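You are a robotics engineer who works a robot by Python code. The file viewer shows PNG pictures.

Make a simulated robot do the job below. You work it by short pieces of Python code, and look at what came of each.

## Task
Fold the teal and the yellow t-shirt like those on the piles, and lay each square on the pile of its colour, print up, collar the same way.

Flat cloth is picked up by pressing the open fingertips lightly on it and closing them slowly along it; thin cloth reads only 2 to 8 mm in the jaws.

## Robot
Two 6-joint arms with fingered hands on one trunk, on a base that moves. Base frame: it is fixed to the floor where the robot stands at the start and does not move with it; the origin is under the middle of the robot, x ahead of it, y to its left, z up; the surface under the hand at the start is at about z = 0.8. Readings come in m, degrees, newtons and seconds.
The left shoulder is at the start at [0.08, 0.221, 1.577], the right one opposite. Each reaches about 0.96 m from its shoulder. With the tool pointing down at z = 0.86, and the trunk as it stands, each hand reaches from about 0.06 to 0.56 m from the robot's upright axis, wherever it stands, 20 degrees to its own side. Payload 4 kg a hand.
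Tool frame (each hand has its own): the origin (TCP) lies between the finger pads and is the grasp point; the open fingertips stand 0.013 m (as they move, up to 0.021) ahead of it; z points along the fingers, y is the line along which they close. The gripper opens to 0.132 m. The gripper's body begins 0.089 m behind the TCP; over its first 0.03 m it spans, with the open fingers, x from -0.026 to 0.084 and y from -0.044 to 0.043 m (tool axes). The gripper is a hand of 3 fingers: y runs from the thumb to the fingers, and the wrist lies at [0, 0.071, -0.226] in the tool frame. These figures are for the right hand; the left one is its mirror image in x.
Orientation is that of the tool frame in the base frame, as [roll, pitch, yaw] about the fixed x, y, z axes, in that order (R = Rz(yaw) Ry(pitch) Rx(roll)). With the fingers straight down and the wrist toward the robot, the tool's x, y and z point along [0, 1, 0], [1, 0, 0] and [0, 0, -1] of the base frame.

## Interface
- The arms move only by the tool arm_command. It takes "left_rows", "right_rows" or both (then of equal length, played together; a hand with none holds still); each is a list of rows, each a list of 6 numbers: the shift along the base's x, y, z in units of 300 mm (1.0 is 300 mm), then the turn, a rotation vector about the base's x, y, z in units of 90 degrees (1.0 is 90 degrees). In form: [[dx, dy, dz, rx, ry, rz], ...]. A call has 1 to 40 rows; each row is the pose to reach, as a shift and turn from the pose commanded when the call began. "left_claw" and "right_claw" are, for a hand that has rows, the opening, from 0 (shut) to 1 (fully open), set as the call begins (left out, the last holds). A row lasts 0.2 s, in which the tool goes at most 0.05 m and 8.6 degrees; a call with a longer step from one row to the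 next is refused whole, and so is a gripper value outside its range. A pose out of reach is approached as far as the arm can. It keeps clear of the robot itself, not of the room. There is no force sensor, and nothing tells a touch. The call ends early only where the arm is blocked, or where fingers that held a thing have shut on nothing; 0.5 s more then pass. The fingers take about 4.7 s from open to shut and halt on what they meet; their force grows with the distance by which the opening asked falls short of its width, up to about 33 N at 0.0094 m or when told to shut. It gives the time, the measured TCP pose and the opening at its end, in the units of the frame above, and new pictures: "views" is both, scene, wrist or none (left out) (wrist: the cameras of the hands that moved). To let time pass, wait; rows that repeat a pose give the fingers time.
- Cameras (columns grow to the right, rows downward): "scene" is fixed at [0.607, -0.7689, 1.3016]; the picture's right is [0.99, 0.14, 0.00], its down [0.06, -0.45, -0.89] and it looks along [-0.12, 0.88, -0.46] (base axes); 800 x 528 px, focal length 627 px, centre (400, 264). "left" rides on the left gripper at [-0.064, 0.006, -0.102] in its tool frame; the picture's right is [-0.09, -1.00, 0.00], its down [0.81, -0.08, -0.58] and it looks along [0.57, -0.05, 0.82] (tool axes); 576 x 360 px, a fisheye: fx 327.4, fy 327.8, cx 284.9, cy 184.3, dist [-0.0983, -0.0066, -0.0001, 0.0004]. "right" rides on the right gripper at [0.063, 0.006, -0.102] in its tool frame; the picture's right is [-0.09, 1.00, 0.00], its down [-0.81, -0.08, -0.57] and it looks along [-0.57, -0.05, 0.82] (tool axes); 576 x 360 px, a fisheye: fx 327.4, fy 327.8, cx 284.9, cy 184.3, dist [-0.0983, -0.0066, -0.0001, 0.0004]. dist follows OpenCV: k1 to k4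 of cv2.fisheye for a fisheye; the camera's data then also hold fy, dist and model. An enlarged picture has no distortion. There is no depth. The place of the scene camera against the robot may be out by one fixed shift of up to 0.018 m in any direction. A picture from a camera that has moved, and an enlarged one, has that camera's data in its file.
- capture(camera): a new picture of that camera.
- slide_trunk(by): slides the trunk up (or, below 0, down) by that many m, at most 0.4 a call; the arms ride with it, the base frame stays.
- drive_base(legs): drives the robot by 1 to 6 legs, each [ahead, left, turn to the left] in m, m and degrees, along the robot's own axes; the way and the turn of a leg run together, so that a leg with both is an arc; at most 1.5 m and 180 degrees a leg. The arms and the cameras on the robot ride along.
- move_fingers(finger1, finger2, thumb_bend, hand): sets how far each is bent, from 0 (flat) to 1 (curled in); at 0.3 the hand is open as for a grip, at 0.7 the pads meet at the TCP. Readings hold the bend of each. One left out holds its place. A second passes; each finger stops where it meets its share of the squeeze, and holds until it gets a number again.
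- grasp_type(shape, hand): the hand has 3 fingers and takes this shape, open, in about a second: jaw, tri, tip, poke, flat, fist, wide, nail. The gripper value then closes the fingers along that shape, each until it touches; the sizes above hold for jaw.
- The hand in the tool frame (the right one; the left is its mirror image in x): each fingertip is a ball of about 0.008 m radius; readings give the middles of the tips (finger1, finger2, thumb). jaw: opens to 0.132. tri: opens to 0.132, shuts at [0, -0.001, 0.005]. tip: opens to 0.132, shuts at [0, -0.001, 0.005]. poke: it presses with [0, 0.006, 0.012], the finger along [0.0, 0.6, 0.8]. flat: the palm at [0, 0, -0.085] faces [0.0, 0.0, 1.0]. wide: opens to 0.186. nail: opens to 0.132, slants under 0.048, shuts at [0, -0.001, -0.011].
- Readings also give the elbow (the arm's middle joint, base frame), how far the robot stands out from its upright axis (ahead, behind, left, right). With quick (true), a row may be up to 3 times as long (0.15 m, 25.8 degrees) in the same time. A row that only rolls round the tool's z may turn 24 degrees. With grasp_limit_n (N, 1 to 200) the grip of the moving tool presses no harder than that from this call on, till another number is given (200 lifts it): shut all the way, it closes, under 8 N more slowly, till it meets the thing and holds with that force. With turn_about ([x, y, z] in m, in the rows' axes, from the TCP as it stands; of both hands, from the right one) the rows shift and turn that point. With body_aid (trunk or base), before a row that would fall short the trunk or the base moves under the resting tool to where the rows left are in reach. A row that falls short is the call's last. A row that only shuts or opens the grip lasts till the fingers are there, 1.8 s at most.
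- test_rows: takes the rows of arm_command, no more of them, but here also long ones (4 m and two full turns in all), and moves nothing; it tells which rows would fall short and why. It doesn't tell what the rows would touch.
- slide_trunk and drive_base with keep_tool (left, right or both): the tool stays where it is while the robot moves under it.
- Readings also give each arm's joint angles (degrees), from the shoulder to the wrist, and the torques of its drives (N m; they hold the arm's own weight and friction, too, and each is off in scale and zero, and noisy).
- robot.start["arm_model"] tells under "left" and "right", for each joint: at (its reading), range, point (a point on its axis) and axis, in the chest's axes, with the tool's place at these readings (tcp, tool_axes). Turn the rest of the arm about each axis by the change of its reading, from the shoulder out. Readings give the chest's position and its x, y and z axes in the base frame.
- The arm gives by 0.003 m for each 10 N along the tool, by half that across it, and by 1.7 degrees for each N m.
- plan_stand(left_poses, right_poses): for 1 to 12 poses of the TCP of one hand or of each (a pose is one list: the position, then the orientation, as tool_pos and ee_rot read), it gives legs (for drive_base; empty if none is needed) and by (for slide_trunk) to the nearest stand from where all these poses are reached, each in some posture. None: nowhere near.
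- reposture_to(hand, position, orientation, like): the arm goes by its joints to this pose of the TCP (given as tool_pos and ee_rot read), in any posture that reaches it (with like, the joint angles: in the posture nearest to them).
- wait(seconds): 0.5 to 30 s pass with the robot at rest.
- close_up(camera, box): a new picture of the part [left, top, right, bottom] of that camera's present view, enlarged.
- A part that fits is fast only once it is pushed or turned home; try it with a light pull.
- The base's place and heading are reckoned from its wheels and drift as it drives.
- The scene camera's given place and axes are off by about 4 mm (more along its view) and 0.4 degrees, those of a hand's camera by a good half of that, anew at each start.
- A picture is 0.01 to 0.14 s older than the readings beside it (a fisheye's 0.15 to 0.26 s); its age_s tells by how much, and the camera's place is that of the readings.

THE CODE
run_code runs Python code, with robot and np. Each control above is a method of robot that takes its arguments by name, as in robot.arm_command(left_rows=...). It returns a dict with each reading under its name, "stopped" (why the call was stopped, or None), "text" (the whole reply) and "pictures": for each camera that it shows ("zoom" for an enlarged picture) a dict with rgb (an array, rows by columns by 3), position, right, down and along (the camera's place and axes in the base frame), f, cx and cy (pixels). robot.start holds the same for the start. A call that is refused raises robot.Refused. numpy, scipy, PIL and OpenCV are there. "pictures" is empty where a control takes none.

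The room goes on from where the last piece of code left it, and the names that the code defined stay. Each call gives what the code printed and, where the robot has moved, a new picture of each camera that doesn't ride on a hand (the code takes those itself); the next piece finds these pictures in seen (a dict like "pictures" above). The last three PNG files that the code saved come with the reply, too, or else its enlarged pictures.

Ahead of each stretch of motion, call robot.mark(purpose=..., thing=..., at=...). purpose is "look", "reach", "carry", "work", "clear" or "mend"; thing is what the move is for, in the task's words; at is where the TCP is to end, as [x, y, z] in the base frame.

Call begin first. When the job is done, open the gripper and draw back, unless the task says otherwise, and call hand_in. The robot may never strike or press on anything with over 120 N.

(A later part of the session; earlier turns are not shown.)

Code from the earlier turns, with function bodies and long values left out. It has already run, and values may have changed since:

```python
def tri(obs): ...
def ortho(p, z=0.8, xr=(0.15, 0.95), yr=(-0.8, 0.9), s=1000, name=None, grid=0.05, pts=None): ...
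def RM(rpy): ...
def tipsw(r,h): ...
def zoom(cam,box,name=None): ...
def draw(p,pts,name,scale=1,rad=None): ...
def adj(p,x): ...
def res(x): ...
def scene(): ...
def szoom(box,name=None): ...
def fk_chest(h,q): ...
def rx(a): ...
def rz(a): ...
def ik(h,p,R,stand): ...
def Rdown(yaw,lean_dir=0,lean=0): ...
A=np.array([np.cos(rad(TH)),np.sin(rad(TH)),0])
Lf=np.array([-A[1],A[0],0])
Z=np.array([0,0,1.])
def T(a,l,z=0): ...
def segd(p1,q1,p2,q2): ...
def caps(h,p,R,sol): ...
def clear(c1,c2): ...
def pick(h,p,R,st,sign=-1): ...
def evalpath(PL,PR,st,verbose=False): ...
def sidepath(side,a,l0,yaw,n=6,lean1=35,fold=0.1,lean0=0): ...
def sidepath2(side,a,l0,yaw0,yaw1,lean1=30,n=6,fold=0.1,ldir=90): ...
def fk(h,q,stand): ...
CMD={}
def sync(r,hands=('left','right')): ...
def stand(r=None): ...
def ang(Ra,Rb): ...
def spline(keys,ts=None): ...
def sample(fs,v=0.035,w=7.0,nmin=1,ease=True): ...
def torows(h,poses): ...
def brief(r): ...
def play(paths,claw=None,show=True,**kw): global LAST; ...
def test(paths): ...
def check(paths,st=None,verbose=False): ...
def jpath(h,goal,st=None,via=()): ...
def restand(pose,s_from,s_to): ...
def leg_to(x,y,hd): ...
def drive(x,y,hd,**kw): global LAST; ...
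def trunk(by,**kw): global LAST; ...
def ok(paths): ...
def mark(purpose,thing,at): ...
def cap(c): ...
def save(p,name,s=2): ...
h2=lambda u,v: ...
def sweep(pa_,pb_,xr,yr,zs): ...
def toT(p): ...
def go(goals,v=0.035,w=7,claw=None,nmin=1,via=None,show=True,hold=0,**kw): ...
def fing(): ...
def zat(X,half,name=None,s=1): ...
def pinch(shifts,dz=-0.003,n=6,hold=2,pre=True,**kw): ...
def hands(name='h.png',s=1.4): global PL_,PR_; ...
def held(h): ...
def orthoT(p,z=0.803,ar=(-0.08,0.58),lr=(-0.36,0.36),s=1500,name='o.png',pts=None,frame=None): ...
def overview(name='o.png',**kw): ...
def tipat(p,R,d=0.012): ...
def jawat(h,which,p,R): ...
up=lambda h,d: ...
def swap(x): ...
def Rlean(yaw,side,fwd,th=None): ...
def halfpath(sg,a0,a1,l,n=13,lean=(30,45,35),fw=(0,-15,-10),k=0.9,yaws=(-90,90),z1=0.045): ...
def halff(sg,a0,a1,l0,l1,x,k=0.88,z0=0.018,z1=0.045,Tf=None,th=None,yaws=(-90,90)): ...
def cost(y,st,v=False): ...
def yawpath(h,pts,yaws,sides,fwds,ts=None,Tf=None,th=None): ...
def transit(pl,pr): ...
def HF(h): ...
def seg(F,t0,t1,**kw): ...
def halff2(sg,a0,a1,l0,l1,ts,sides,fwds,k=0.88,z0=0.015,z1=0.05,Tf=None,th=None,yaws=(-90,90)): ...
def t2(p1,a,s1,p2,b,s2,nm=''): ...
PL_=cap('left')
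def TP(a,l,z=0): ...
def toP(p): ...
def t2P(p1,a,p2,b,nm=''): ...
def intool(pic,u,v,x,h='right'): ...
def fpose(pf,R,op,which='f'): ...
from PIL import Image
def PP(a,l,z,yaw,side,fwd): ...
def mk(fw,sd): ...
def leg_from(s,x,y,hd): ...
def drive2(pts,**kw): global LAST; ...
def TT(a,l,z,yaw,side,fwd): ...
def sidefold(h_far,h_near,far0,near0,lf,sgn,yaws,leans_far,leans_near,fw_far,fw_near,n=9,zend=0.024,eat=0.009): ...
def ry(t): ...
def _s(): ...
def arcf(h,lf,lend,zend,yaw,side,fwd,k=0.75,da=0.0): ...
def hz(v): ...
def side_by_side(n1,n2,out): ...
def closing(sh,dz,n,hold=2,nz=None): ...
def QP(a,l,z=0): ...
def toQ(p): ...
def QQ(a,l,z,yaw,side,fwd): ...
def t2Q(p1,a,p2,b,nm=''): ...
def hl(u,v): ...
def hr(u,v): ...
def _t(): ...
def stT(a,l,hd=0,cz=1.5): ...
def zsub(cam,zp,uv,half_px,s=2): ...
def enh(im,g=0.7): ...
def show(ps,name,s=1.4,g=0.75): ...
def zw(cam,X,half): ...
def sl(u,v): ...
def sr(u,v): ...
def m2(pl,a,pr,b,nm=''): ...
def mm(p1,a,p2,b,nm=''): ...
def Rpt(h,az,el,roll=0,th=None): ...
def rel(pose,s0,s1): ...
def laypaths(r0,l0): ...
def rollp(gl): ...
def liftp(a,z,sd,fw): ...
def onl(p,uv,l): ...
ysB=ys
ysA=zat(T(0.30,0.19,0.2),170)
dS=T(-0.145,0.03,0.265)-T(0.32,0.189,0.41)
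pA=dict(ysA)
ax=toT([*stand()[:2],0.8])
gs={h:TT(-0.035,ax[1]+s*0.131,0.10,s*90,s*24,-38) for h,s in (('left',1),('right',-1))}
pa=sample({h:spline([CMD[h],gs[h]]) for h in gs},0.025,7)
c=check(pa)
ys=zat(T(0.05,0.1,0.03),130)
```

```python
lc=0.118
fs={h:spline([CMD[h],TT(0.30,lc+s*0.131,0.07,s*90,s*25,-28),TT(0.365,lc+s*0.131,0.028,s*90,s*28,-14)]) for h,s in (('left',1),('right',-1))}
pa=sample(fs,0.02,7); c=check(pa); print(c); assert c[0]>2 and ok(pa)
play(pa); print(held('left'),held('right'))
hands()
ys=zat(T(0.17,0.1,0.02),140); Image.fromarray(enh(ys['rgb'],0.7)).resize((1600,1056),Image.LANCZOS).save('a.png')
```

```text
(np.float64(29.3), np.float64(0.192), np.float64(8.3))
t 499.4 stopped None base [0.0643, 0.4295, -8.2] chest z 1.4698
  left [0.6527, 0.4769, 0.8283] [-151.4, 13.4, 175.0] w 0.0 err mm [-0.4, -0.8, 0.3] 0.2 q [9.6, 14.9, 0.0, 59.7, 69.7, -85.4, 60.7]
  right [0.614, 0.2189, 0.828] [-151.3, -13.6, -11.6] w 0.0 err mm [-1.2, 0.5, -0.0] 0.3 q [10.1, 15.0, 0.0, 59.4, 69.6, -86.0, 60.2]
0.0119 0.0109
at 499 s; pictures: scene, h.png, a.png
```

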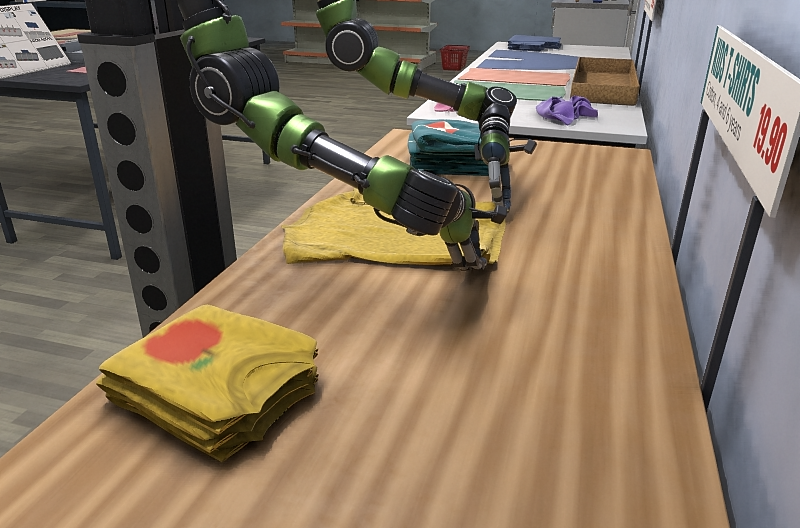

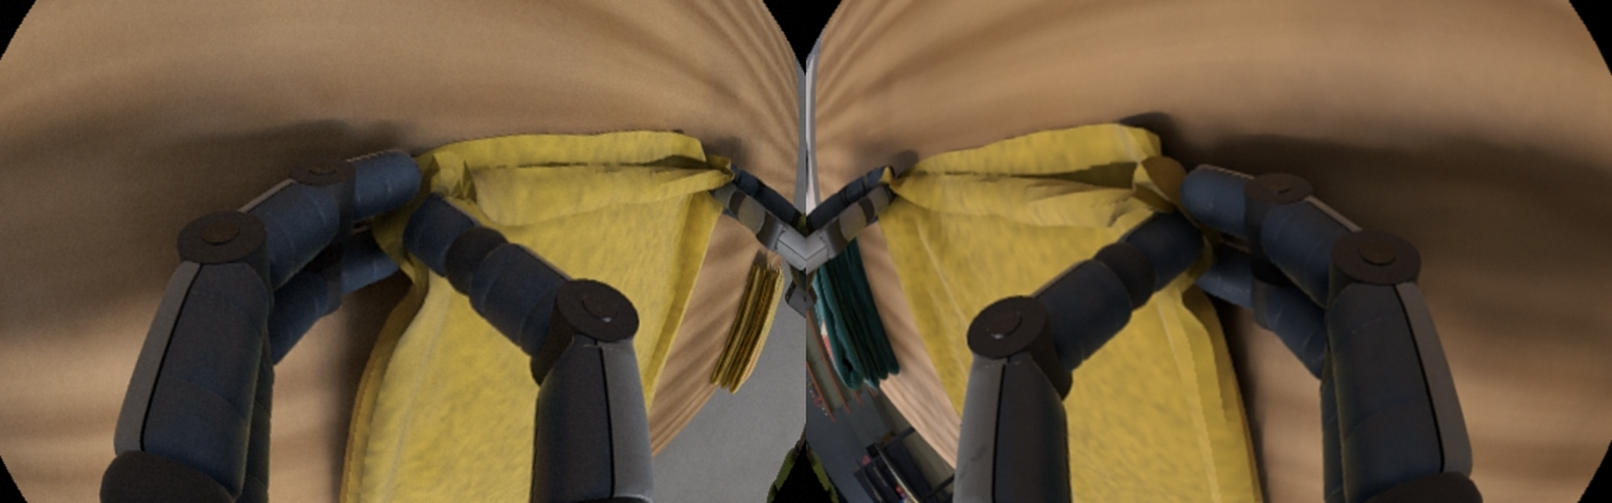

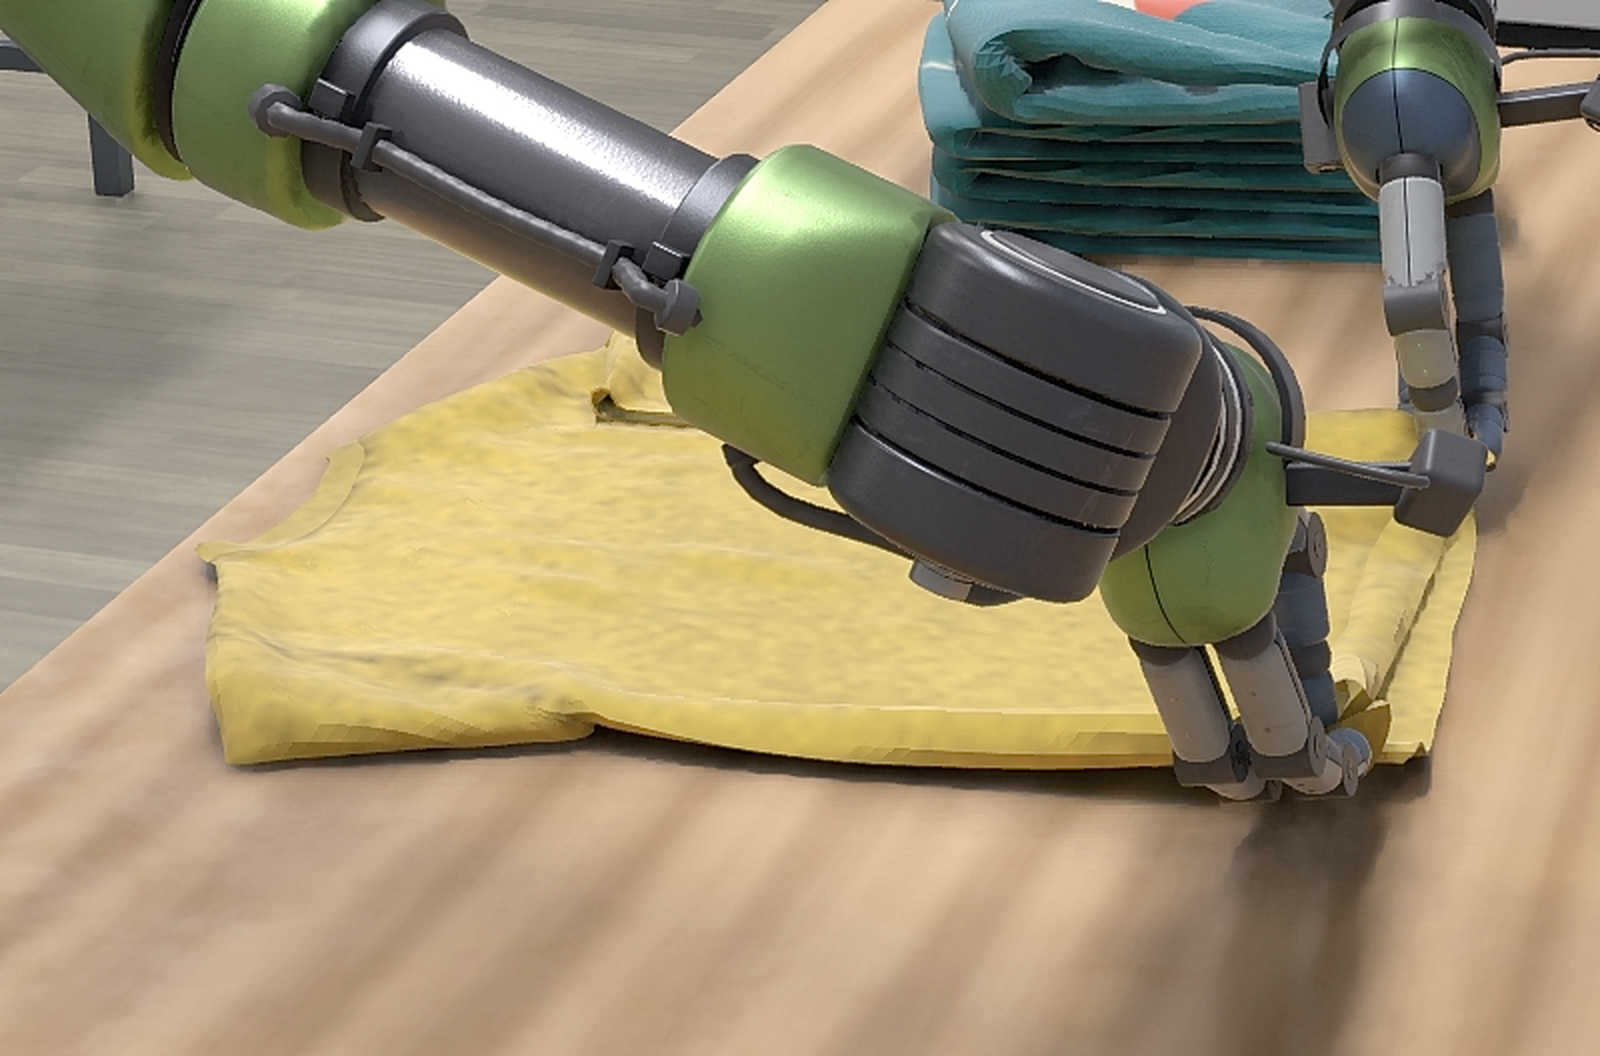

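```python
mark('clear','yellow t-shirt',T(0.36,-0.03,0.07))
pr,Rr=CMD['right']
rows=[(pr-0.006*Z,Rr),(pr-0.008*Z-0.002*Lf,Rr),(pr-0.008*Z-0.006*Lf,Rr),(pr-0.008*Z-0.011*Lf,Rr),(pr-0.007*Z-0.017*Lf+0.002*A,Rr),(pr-0.004*Z-0.024*Lf+0.004*A,Rr)]
f=spline([rows[-1],TT(0.362,-0.045,0.07,-88,-24,-16),TT(0.27,0.0,0.17,-80,-14,-22),TT(0.17,0.06,0.20,-72,-10,-24)])
pa={'right':rows+sample({'right':f},0.035,7)['right']}
c=check({'left':[CMD['left']]*len(pa['right']),'right':pa['right']}); print(c); assert c[0]>2 and c[1]>0.03 and ok(pa)
play(pa,claw={'right':0.034})
hands()
I=orthoT(PR_,0.805,(-0.08,0.46),(-0.12,0.36),1900,'a.png')
```

```text
(np.float64(14.5), np.float64(0.192), np.float64(12.3))
t 503.3 stopped None base [0.0643, 0.4295, -8.2] chest z 1.4698
  left [0.6528, 0.4769, 0.8283] [-151.4, 13.4, 175.0] w 0.0 err mm [-0.3, -0.8, 0.3] 0.2 q [9.6, 15.1, 0.0, 59.2, 69.7, -85.3, 60.6]
  right [0.4319, 0.3188, 1.0005] [-178.0, -26.2, 9.3] w 0.0338 err mm [-0.9, 0.0, 0.5] 0.4 q [-13.7, -20.2, 0.0, 132.8, 43.7, -89.8, 84.8]
at 503 s; pictures: scene, h.png, a.png
```

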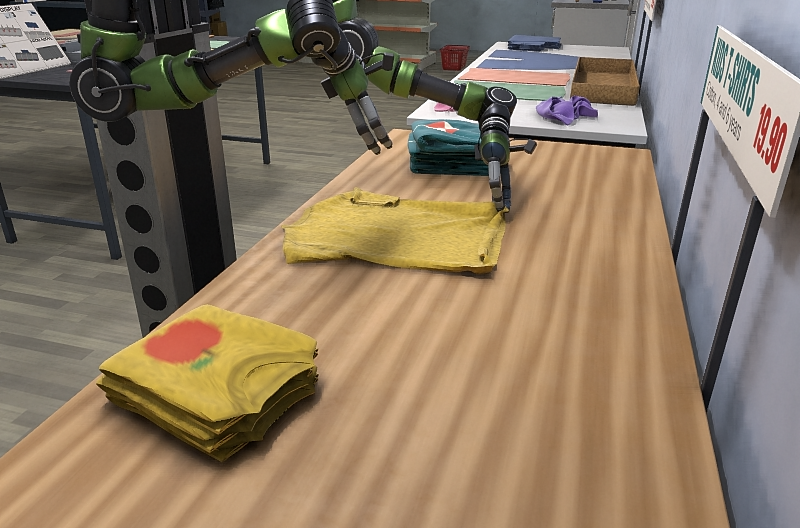

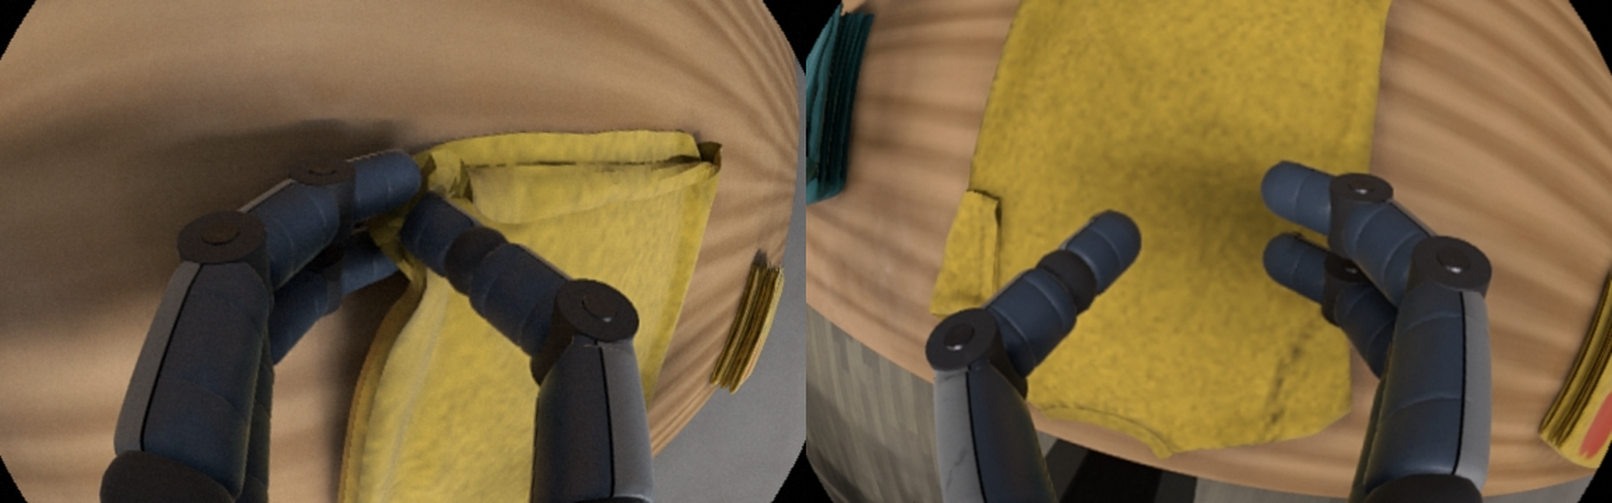

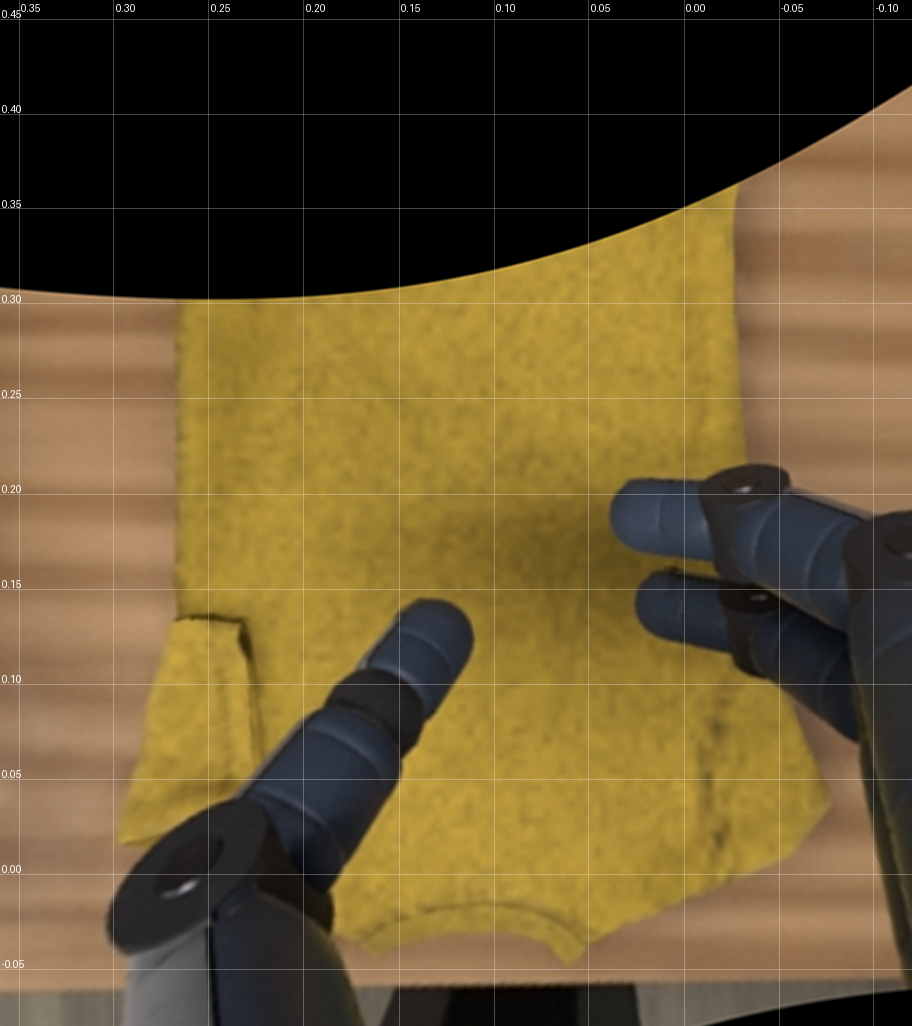

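```python
ys=zat(T(0.36,0.1,0.01),65); Image.fromarray(enh(ys['rgb'],0.8)).resize((1400,924),Image.LANCZOS).save('a.png')
ys2=zat(T(0.07,0.24,0.01),45); Image.fromarray(enh(ys2['rgb'],0.8)).resize((1400,924),Image.LANCZOS).save('b.png')
yl10=zoom('left',[280,40,540,220]); yr10=zw('right',T(0.08,0.25,0.01),65); show([yl10,yr10],'c.png')
```

```text
at 503 s; pictures: a.png, b.png, c.png
```

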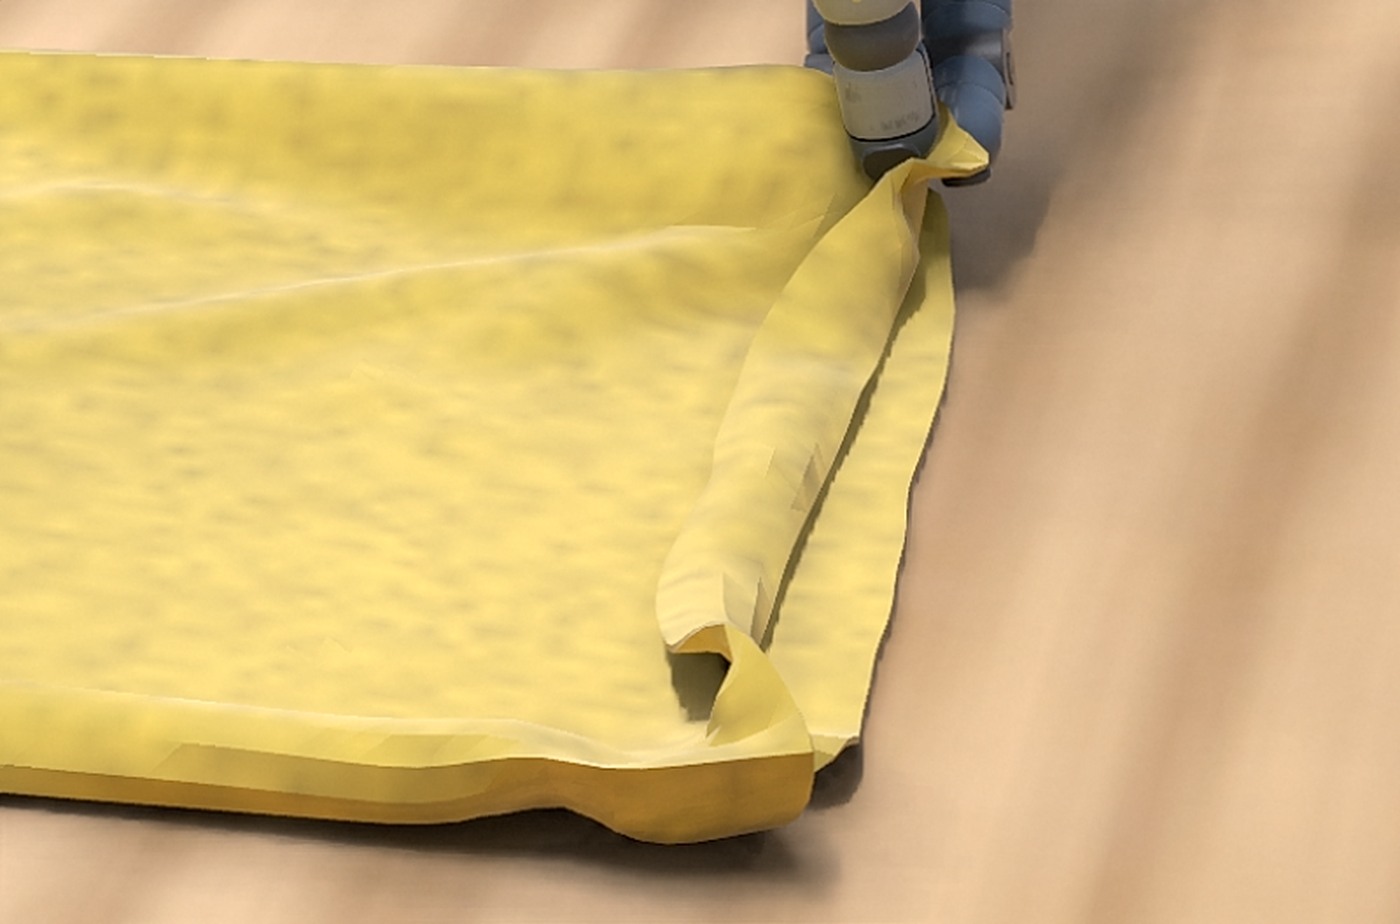

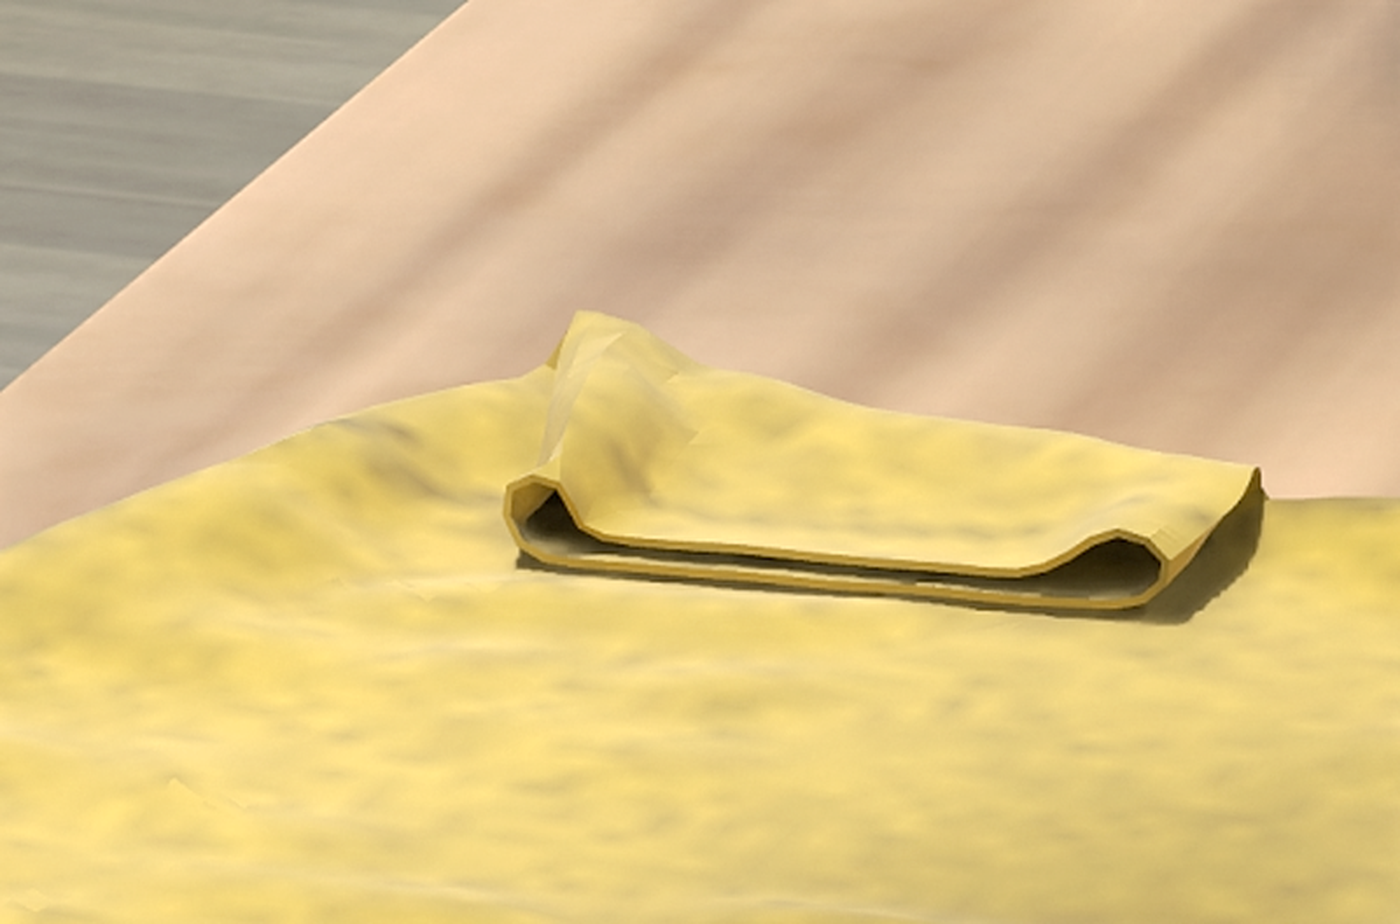

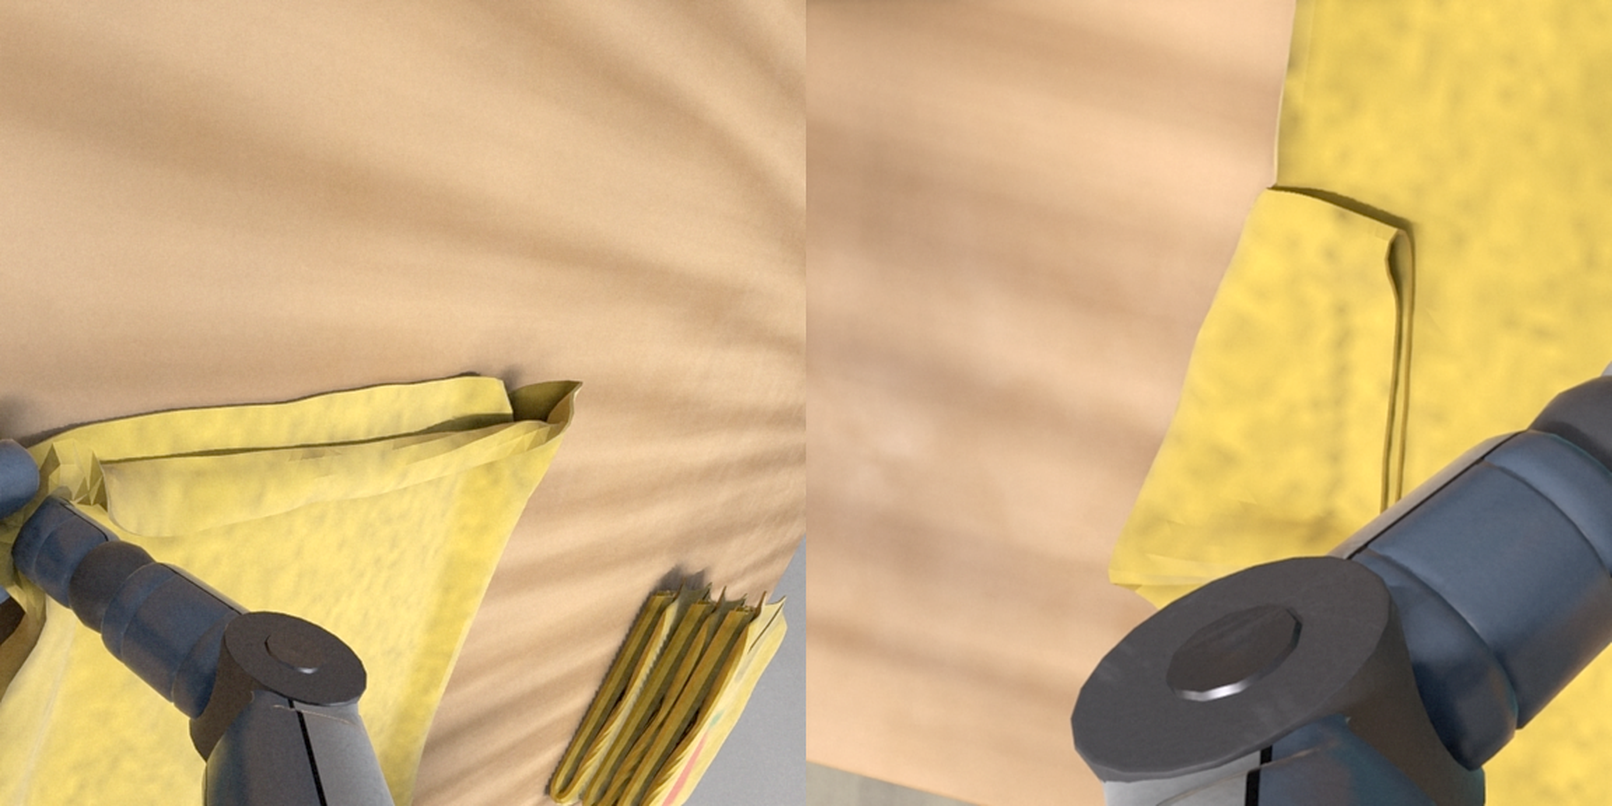

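```python
mark('clear','yellow t-shirt',T(0.36,0.27,0.08))
pl,Rl=CMD['left']
rows=[(pl-0.006*Z,Rl),(pl-0.008*Z+0.002*Lf,Rl),(pl-0.008*Z+0.006*Lf+0.002*A,Rl),(pl-0.008*Z+0.011*Lf+0.004*A,Rl),(pl-0.007*Z+0.017*Lf+0.007*A,Rl),(pl-0.004*Z+0.024*Lf+0.010*A,Rl)]
f=spline([rows[-1],TT(0.372,0.278,0.055,88,24,-15),TT(0.345,0.245,0.10,84,18,-18)])
pa={'left':rows+sample({'left':f},0.025,7)['left']}
c=check({'right':[CMD['right']]*len(pa['left']),'left':pa['left']}); print(c); assert c[0]>2 and c[1]>0.03 and ok(pa)
play(pa,claw={'left':0.034})
hands()
ys=zat(T(0.36,0.1,0.01),65); Image.fromarray(enh(ys['rgb'],0.8)).resize((1400,924),Image.LANCZOS).save('a.png')
```

```text
(np.float64(14.5), np.float64(0.172), np.float64(10.1))
t 506.0 stopped None base [0.0643, 0.4295, -8.2] chest z 1.4698
  left [0.6321, 0.4763, 0.9006] [-163.5, 19.5, 168.4] w 0.0342 err mm [-0.6, -0.3, 0.6] 0.2 q [5.4, 5.7, 0.0, 88.3, 58.5, -88.7, 72.3]
  right [0.4318, 0.3189, 1.0004] [-177.9, -26.1, 9.4] w 0.0338 err mm [-1.0, 0.1, 0.4] 0.3 q [-13.6, -20.1, 0.0, 132.7, 43.9, -89.9, 84.8]
at 506 s; pictures: scene, h.png, a.png
```

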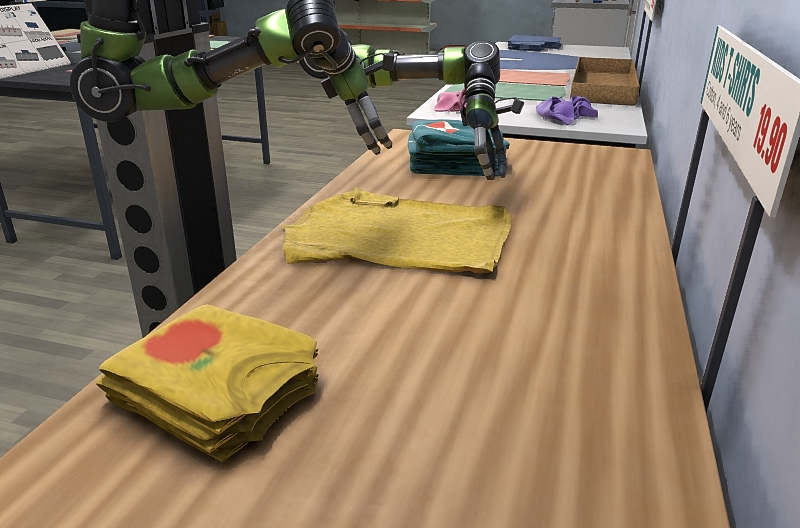

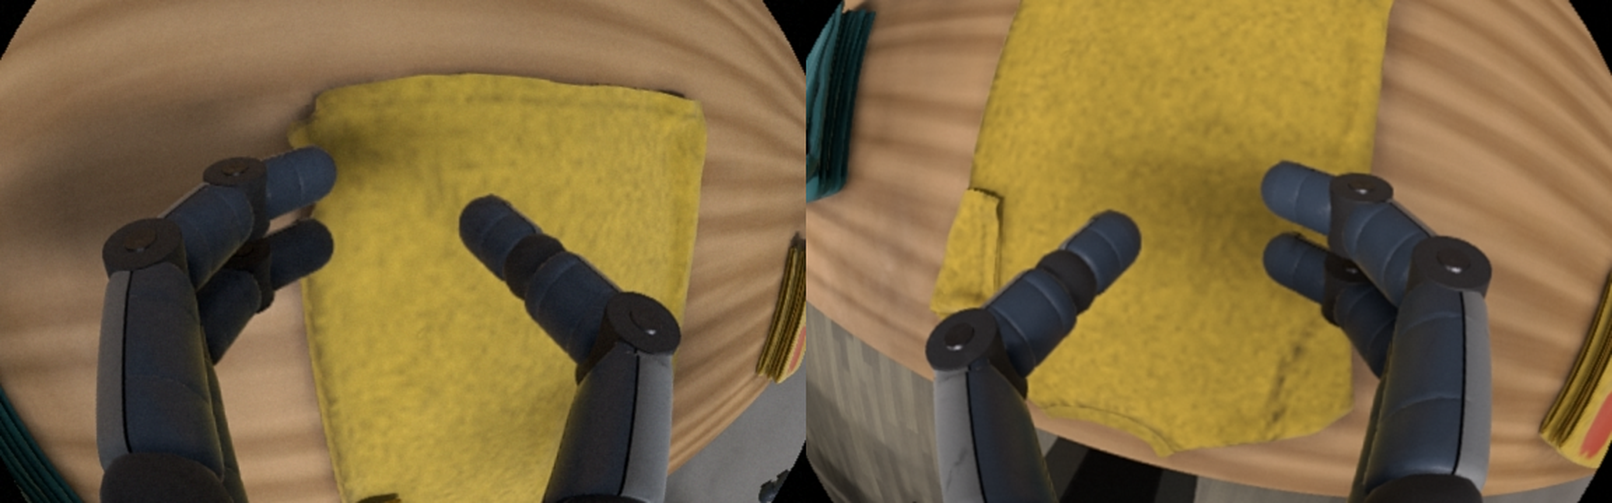

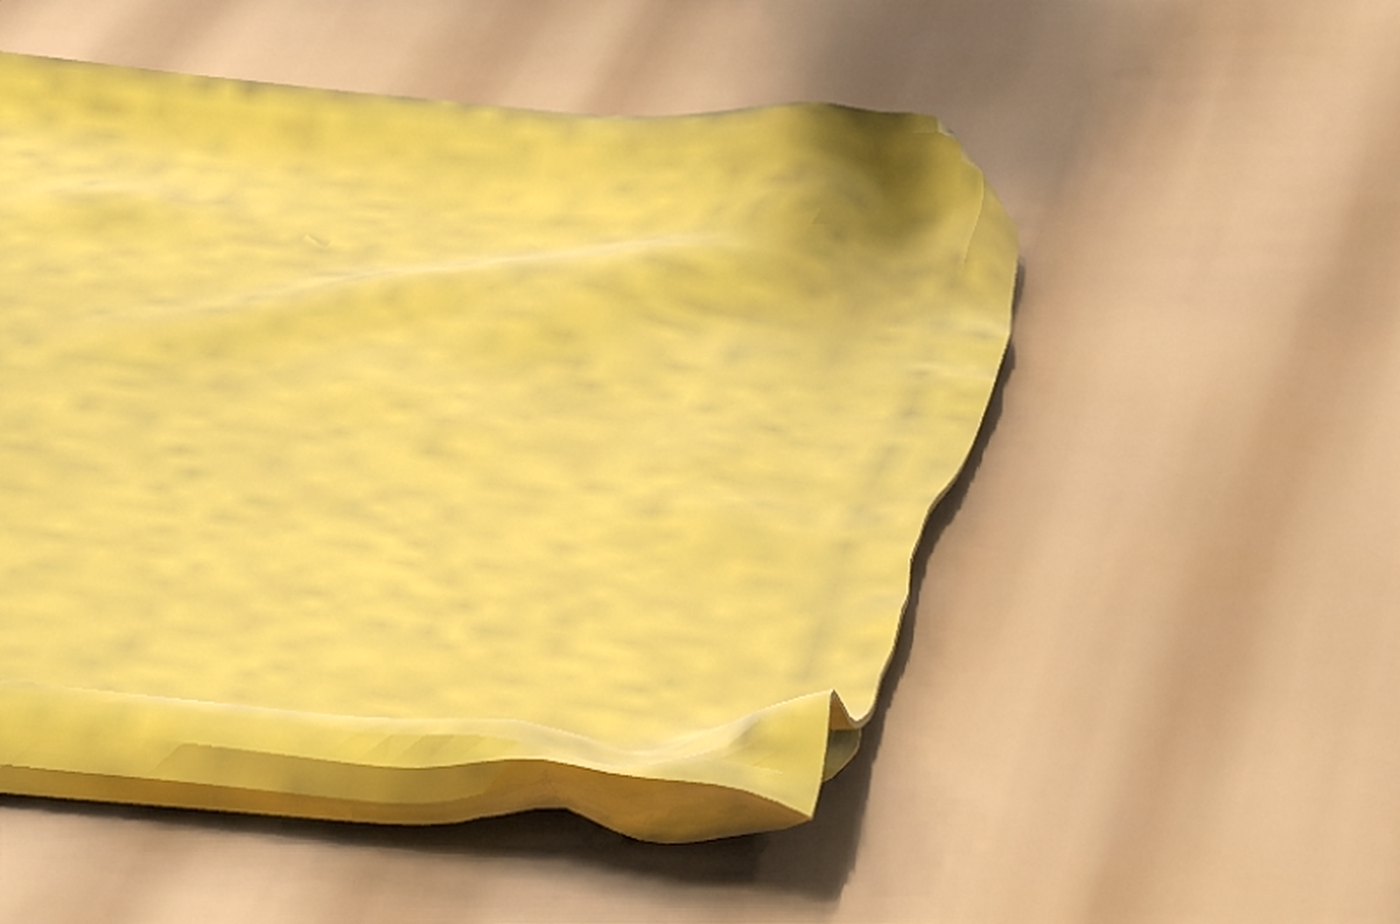

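```python
yl11=zoom('left',[190,0,550,360])
I1=orthoT(PL_,0.808,(0.1,0.46),(-0.12,0.36),2000,None); I2=orthoT(PR_,0.808,(-0.08,0.28),(-0.12,0.36),2000,None)
Image.fromarray(np.vstack([np.array(I1),np.array(I2)])).save('a.png')
yl12=zw('left',T(0.37,0.26,0.01),55); show([yl12],'b.png',1.6)
```

```text
at 506 s; pictures: a.png, b.png
```

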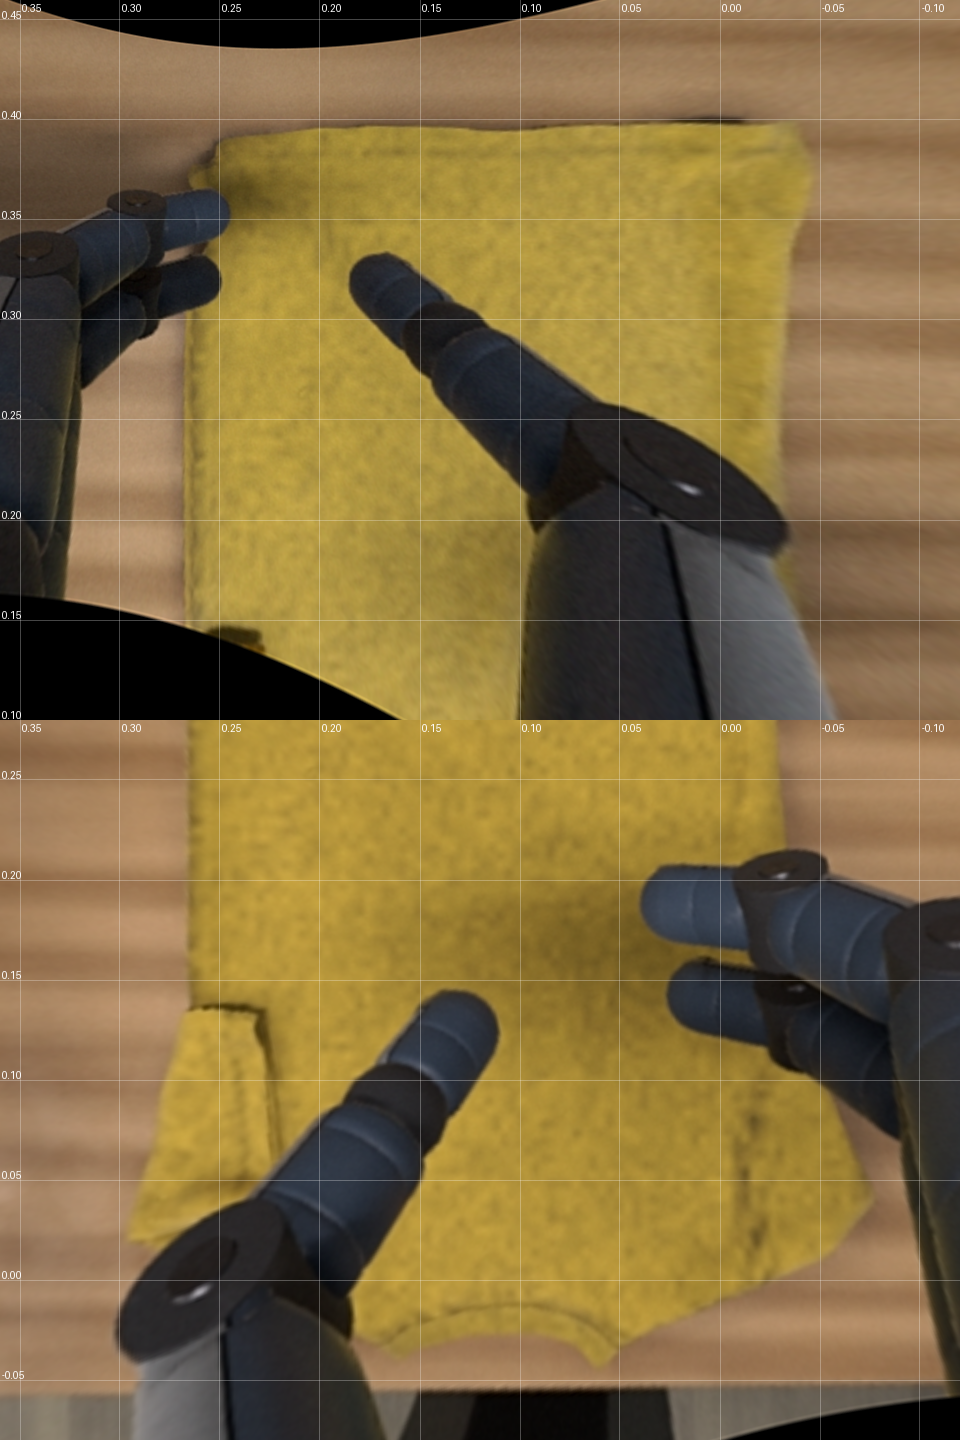

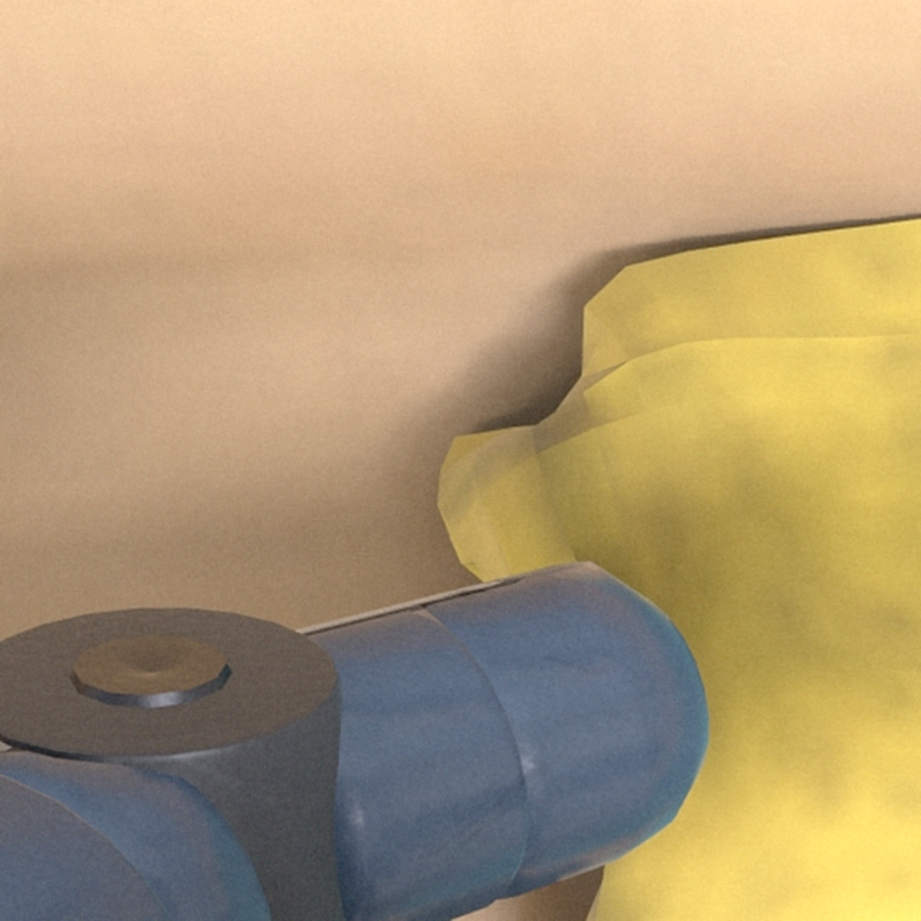

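```python
c_top=t2(ys2,(530,478),1.75,PR_,hr(990,303),1,'cuff top?')
st=stand()
for cz in (1.47,1.50,1.54):
    s_=(*st[:3],cz)
    L0=[TT(0.372,0.25,0.025,90,22,-10)]; L1=[TT(0.372,0.155,0.027,90,-34,-20)]
    print('cz',cz)
    for yw in (0,-20,-40):
        print('  ',yw,[(sd,fw,*map(float,evalpath(L0,[TT(0.035,0.235,0.02,yw,sd,fw)],s_)[:2]),*map(float,evalpath(L1,[TT(0.07,0.06,0.028,yw+15,sd-10,fw)],s_)[:2])) for sd,fw in ((-5,-5),(-15,-12),(-5,-20))])
```

```text
cuff top? [0.0495 0.2243 0.0121] [0.0004 0.0004]
cz 1.47
   0 [(-5, -5, 10.9, 0.048, -2.5, 0.04), (-15, -12, 21.3, 0.081, 7.9, 0.089), (-5, -20, 20.5, 0.038, 13.8, 0.073)]
   -20 [(-5, -5, 21.8, 0.072, 0.9, 0.06), (-15, -12, 30.8, 0.102, 8.8, 0.107), (-5, -20, 30.8, 0.061, 18.0, 0.092)]
   -40 [(-5, -5, 30.8, 0.086, 7.1, 0.082), (-15, -12, 30.8, 0.111, 12.1, 0.1), (-5, -20, 30.8, 0.082, 24.3, 0.1)]
cz 1.5
   0 [(-5, -5, 15.3, 0.061, 2.2, 0.042), (-15, -12, 25.7, 0.097, 12.5, 0.091), (-5, -20, 25.2, 0.059, 18.5, 0.076)]
   -20 [(-5, -5, 25.9, 0.084, 5.2, 0.061), (-15, -12, 33.8, 0.12, 12.8, 0.109), (-5, -20, 33.8, 0.081, 22.4, 0.095)]
   -40 [(-5, -5, 33.8, 0.105, 10.9, 0.084), (-15, -12, 33.8, 0.136, 15.6, 0.111), (-5, -20, 33.8, 0.102, 28.2, 0.114)]
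cz 1.54
   0 [(-5, -5, 17.7, 0.094, 8.5, 0.046), (-15, -12, 17.7, 0.136, 18.5, 0.095), (-5, -20, 17.7, 0.11, 24.7, 0.084)]
   -20 [(-5, -5, 17.7, 0.116, 11.1, 0.064), (-15, -12, 17.7, 0.159, 18.4, 0.112), (-5, -20, 17.7, 0.13, 28.2, 0.101)]
   -40 [(-5, -5, 17.7, 0.138, 16.1, 0.087), (-15, -12, 17.7, 0.178, 20.5, 0.128), (-5, -20, 17.7, 0.151, 28.2, 0.123)]
at 506 s; pictures: none, as the robot has not moved
```

```python
mark('reach','yellow t-shirt: left cuff and hem corner',T(0.04,0.235,0.02))
gl=TT(0.362,0.258,0.05,90,6,-8); gr=TT(0.042,0.235,0.075,-2,-6,-12)
pa=sample({'left':spline([CMD['left'],gl]),'right':spline([CMD['right'],TT(0.09,0.15,0.14,-40,-10,-20),gr])},0.035,7)
c=check(pa); print(c); assert c[0]>2 and c[1]>0.03 and ok(pa)
PRb=PR_
play(pa,claw={'left':0.032,'right':0.026})
hands()
yl13=zw('left',T(0.37,0.26,0.01),90); yr13=zw('right',T(0.06,0.235,0.012),120); show([yl13,yr13],'a.png')
ys2=zat(T(0.07,0.24,0.01),45); Image.fromarray(enh(ys2['rgb'],0.8)).resize((1400,924),Image.LANCZOS).save('b.png')
```

```text
(np.float64(8.4), np.float64(0.023), np.float64(5.9))
Traceback (most recent call last):
  File "code248", line 4, in <module>
    c=check(pa); print(c); assert c[0]>2 and c[1]>0.03 and ok(pa)
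                                  ^^^^^^^^^^^^^^^^^^^^^^^^^^^^^^^
AssertionError
at 506 s; pictures: none, as the robot has not moved
```

```python
gl=TT(0.362,0.258,0.05,90,10,-8); gr=TT(0.042,0.232,0.068,-4,-13,-12)
s_=(*stand()[:3],1.50)
up=lambda g:(g[0]+0.03*Z,g[1])
c=check(sample({'left':spline([up(CMD['left']),gl]),'right':spline([up(CMD['right']),TT(0.09,0.15,0.14,-40,-14,-20),gr])},0.035,7),s_); print(c); assert c[0]>2 and c[1]>0.04
trunk(0.03)
pa=sample({'left':spline([CMD['left'],gl]),'right':spline([CMD['right'],TT(0.09,0.15,0.14,-40,-14,-20),gr])},0.035,7)
assert ok(pa)
PRb=PR_
play(pa,claw={'left':0.032,'right':0.026})
hands()
yl13=zw('left',T(0.37,0.26,0.01),90); yr13=zw('right',T(0.06,0.235,0.012),120); show([yl13,yr13],'a.png')
ys2=zat(T(0.07,0.24,0.01),45); Image.fromarray(enh(ys2['rgb'],0.8)).resize((1400,924),Image.LANCZOS).save('b.png')
```

```text
(np.float64(15.5), np.float64(0.067), np.float64(5.4))
t 507.0 stopped None base [0.0643, 0.4295, -8.2] chest z 1.4995
  left [0.632, 0.4757, 0.9301] [-163.3, 19.4, 168.6] w 0.0342 err mm [0.0, 0.0, 0.0] 0.0 q [5.4, 5.7, 0.0, 88.1, 58.6, -88.6, 72.4]
  right [0.4321, 0.3185, 1.0298] [-177.9, -26.1, 9.4] w 0.0338 err mm [0.0, 0.0, 0.0] 0.0 q [-13.5, -20.1, 0.0, 132.6, 43.9, -90.0, 84.7]
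t 509.7 stopped None base [0.0643, 0.4295, -8.2] chest z 1.4993
  left [0.6509, 0.4873, 0.8502] [-169.9, 8.2, 172.5] w 0.0319 err mm [-0.5, 0.3, 0.2] 0.3 q [3.3, 14.1, 0.0, 67.8, 51.2, -81.4, 75.8]
  right [0.3306, 0.5084, 0.869] [169.1, -13.7, 78.8] w 0.0255 err mm [-0.4, 0.9, 1.0] 0.4 q [-54.7, -6.5, 0.0, 98.7, 31.6, -96.8, 56.5]
at 510 s; pictures: scene, h.png, a.png, b.png
```

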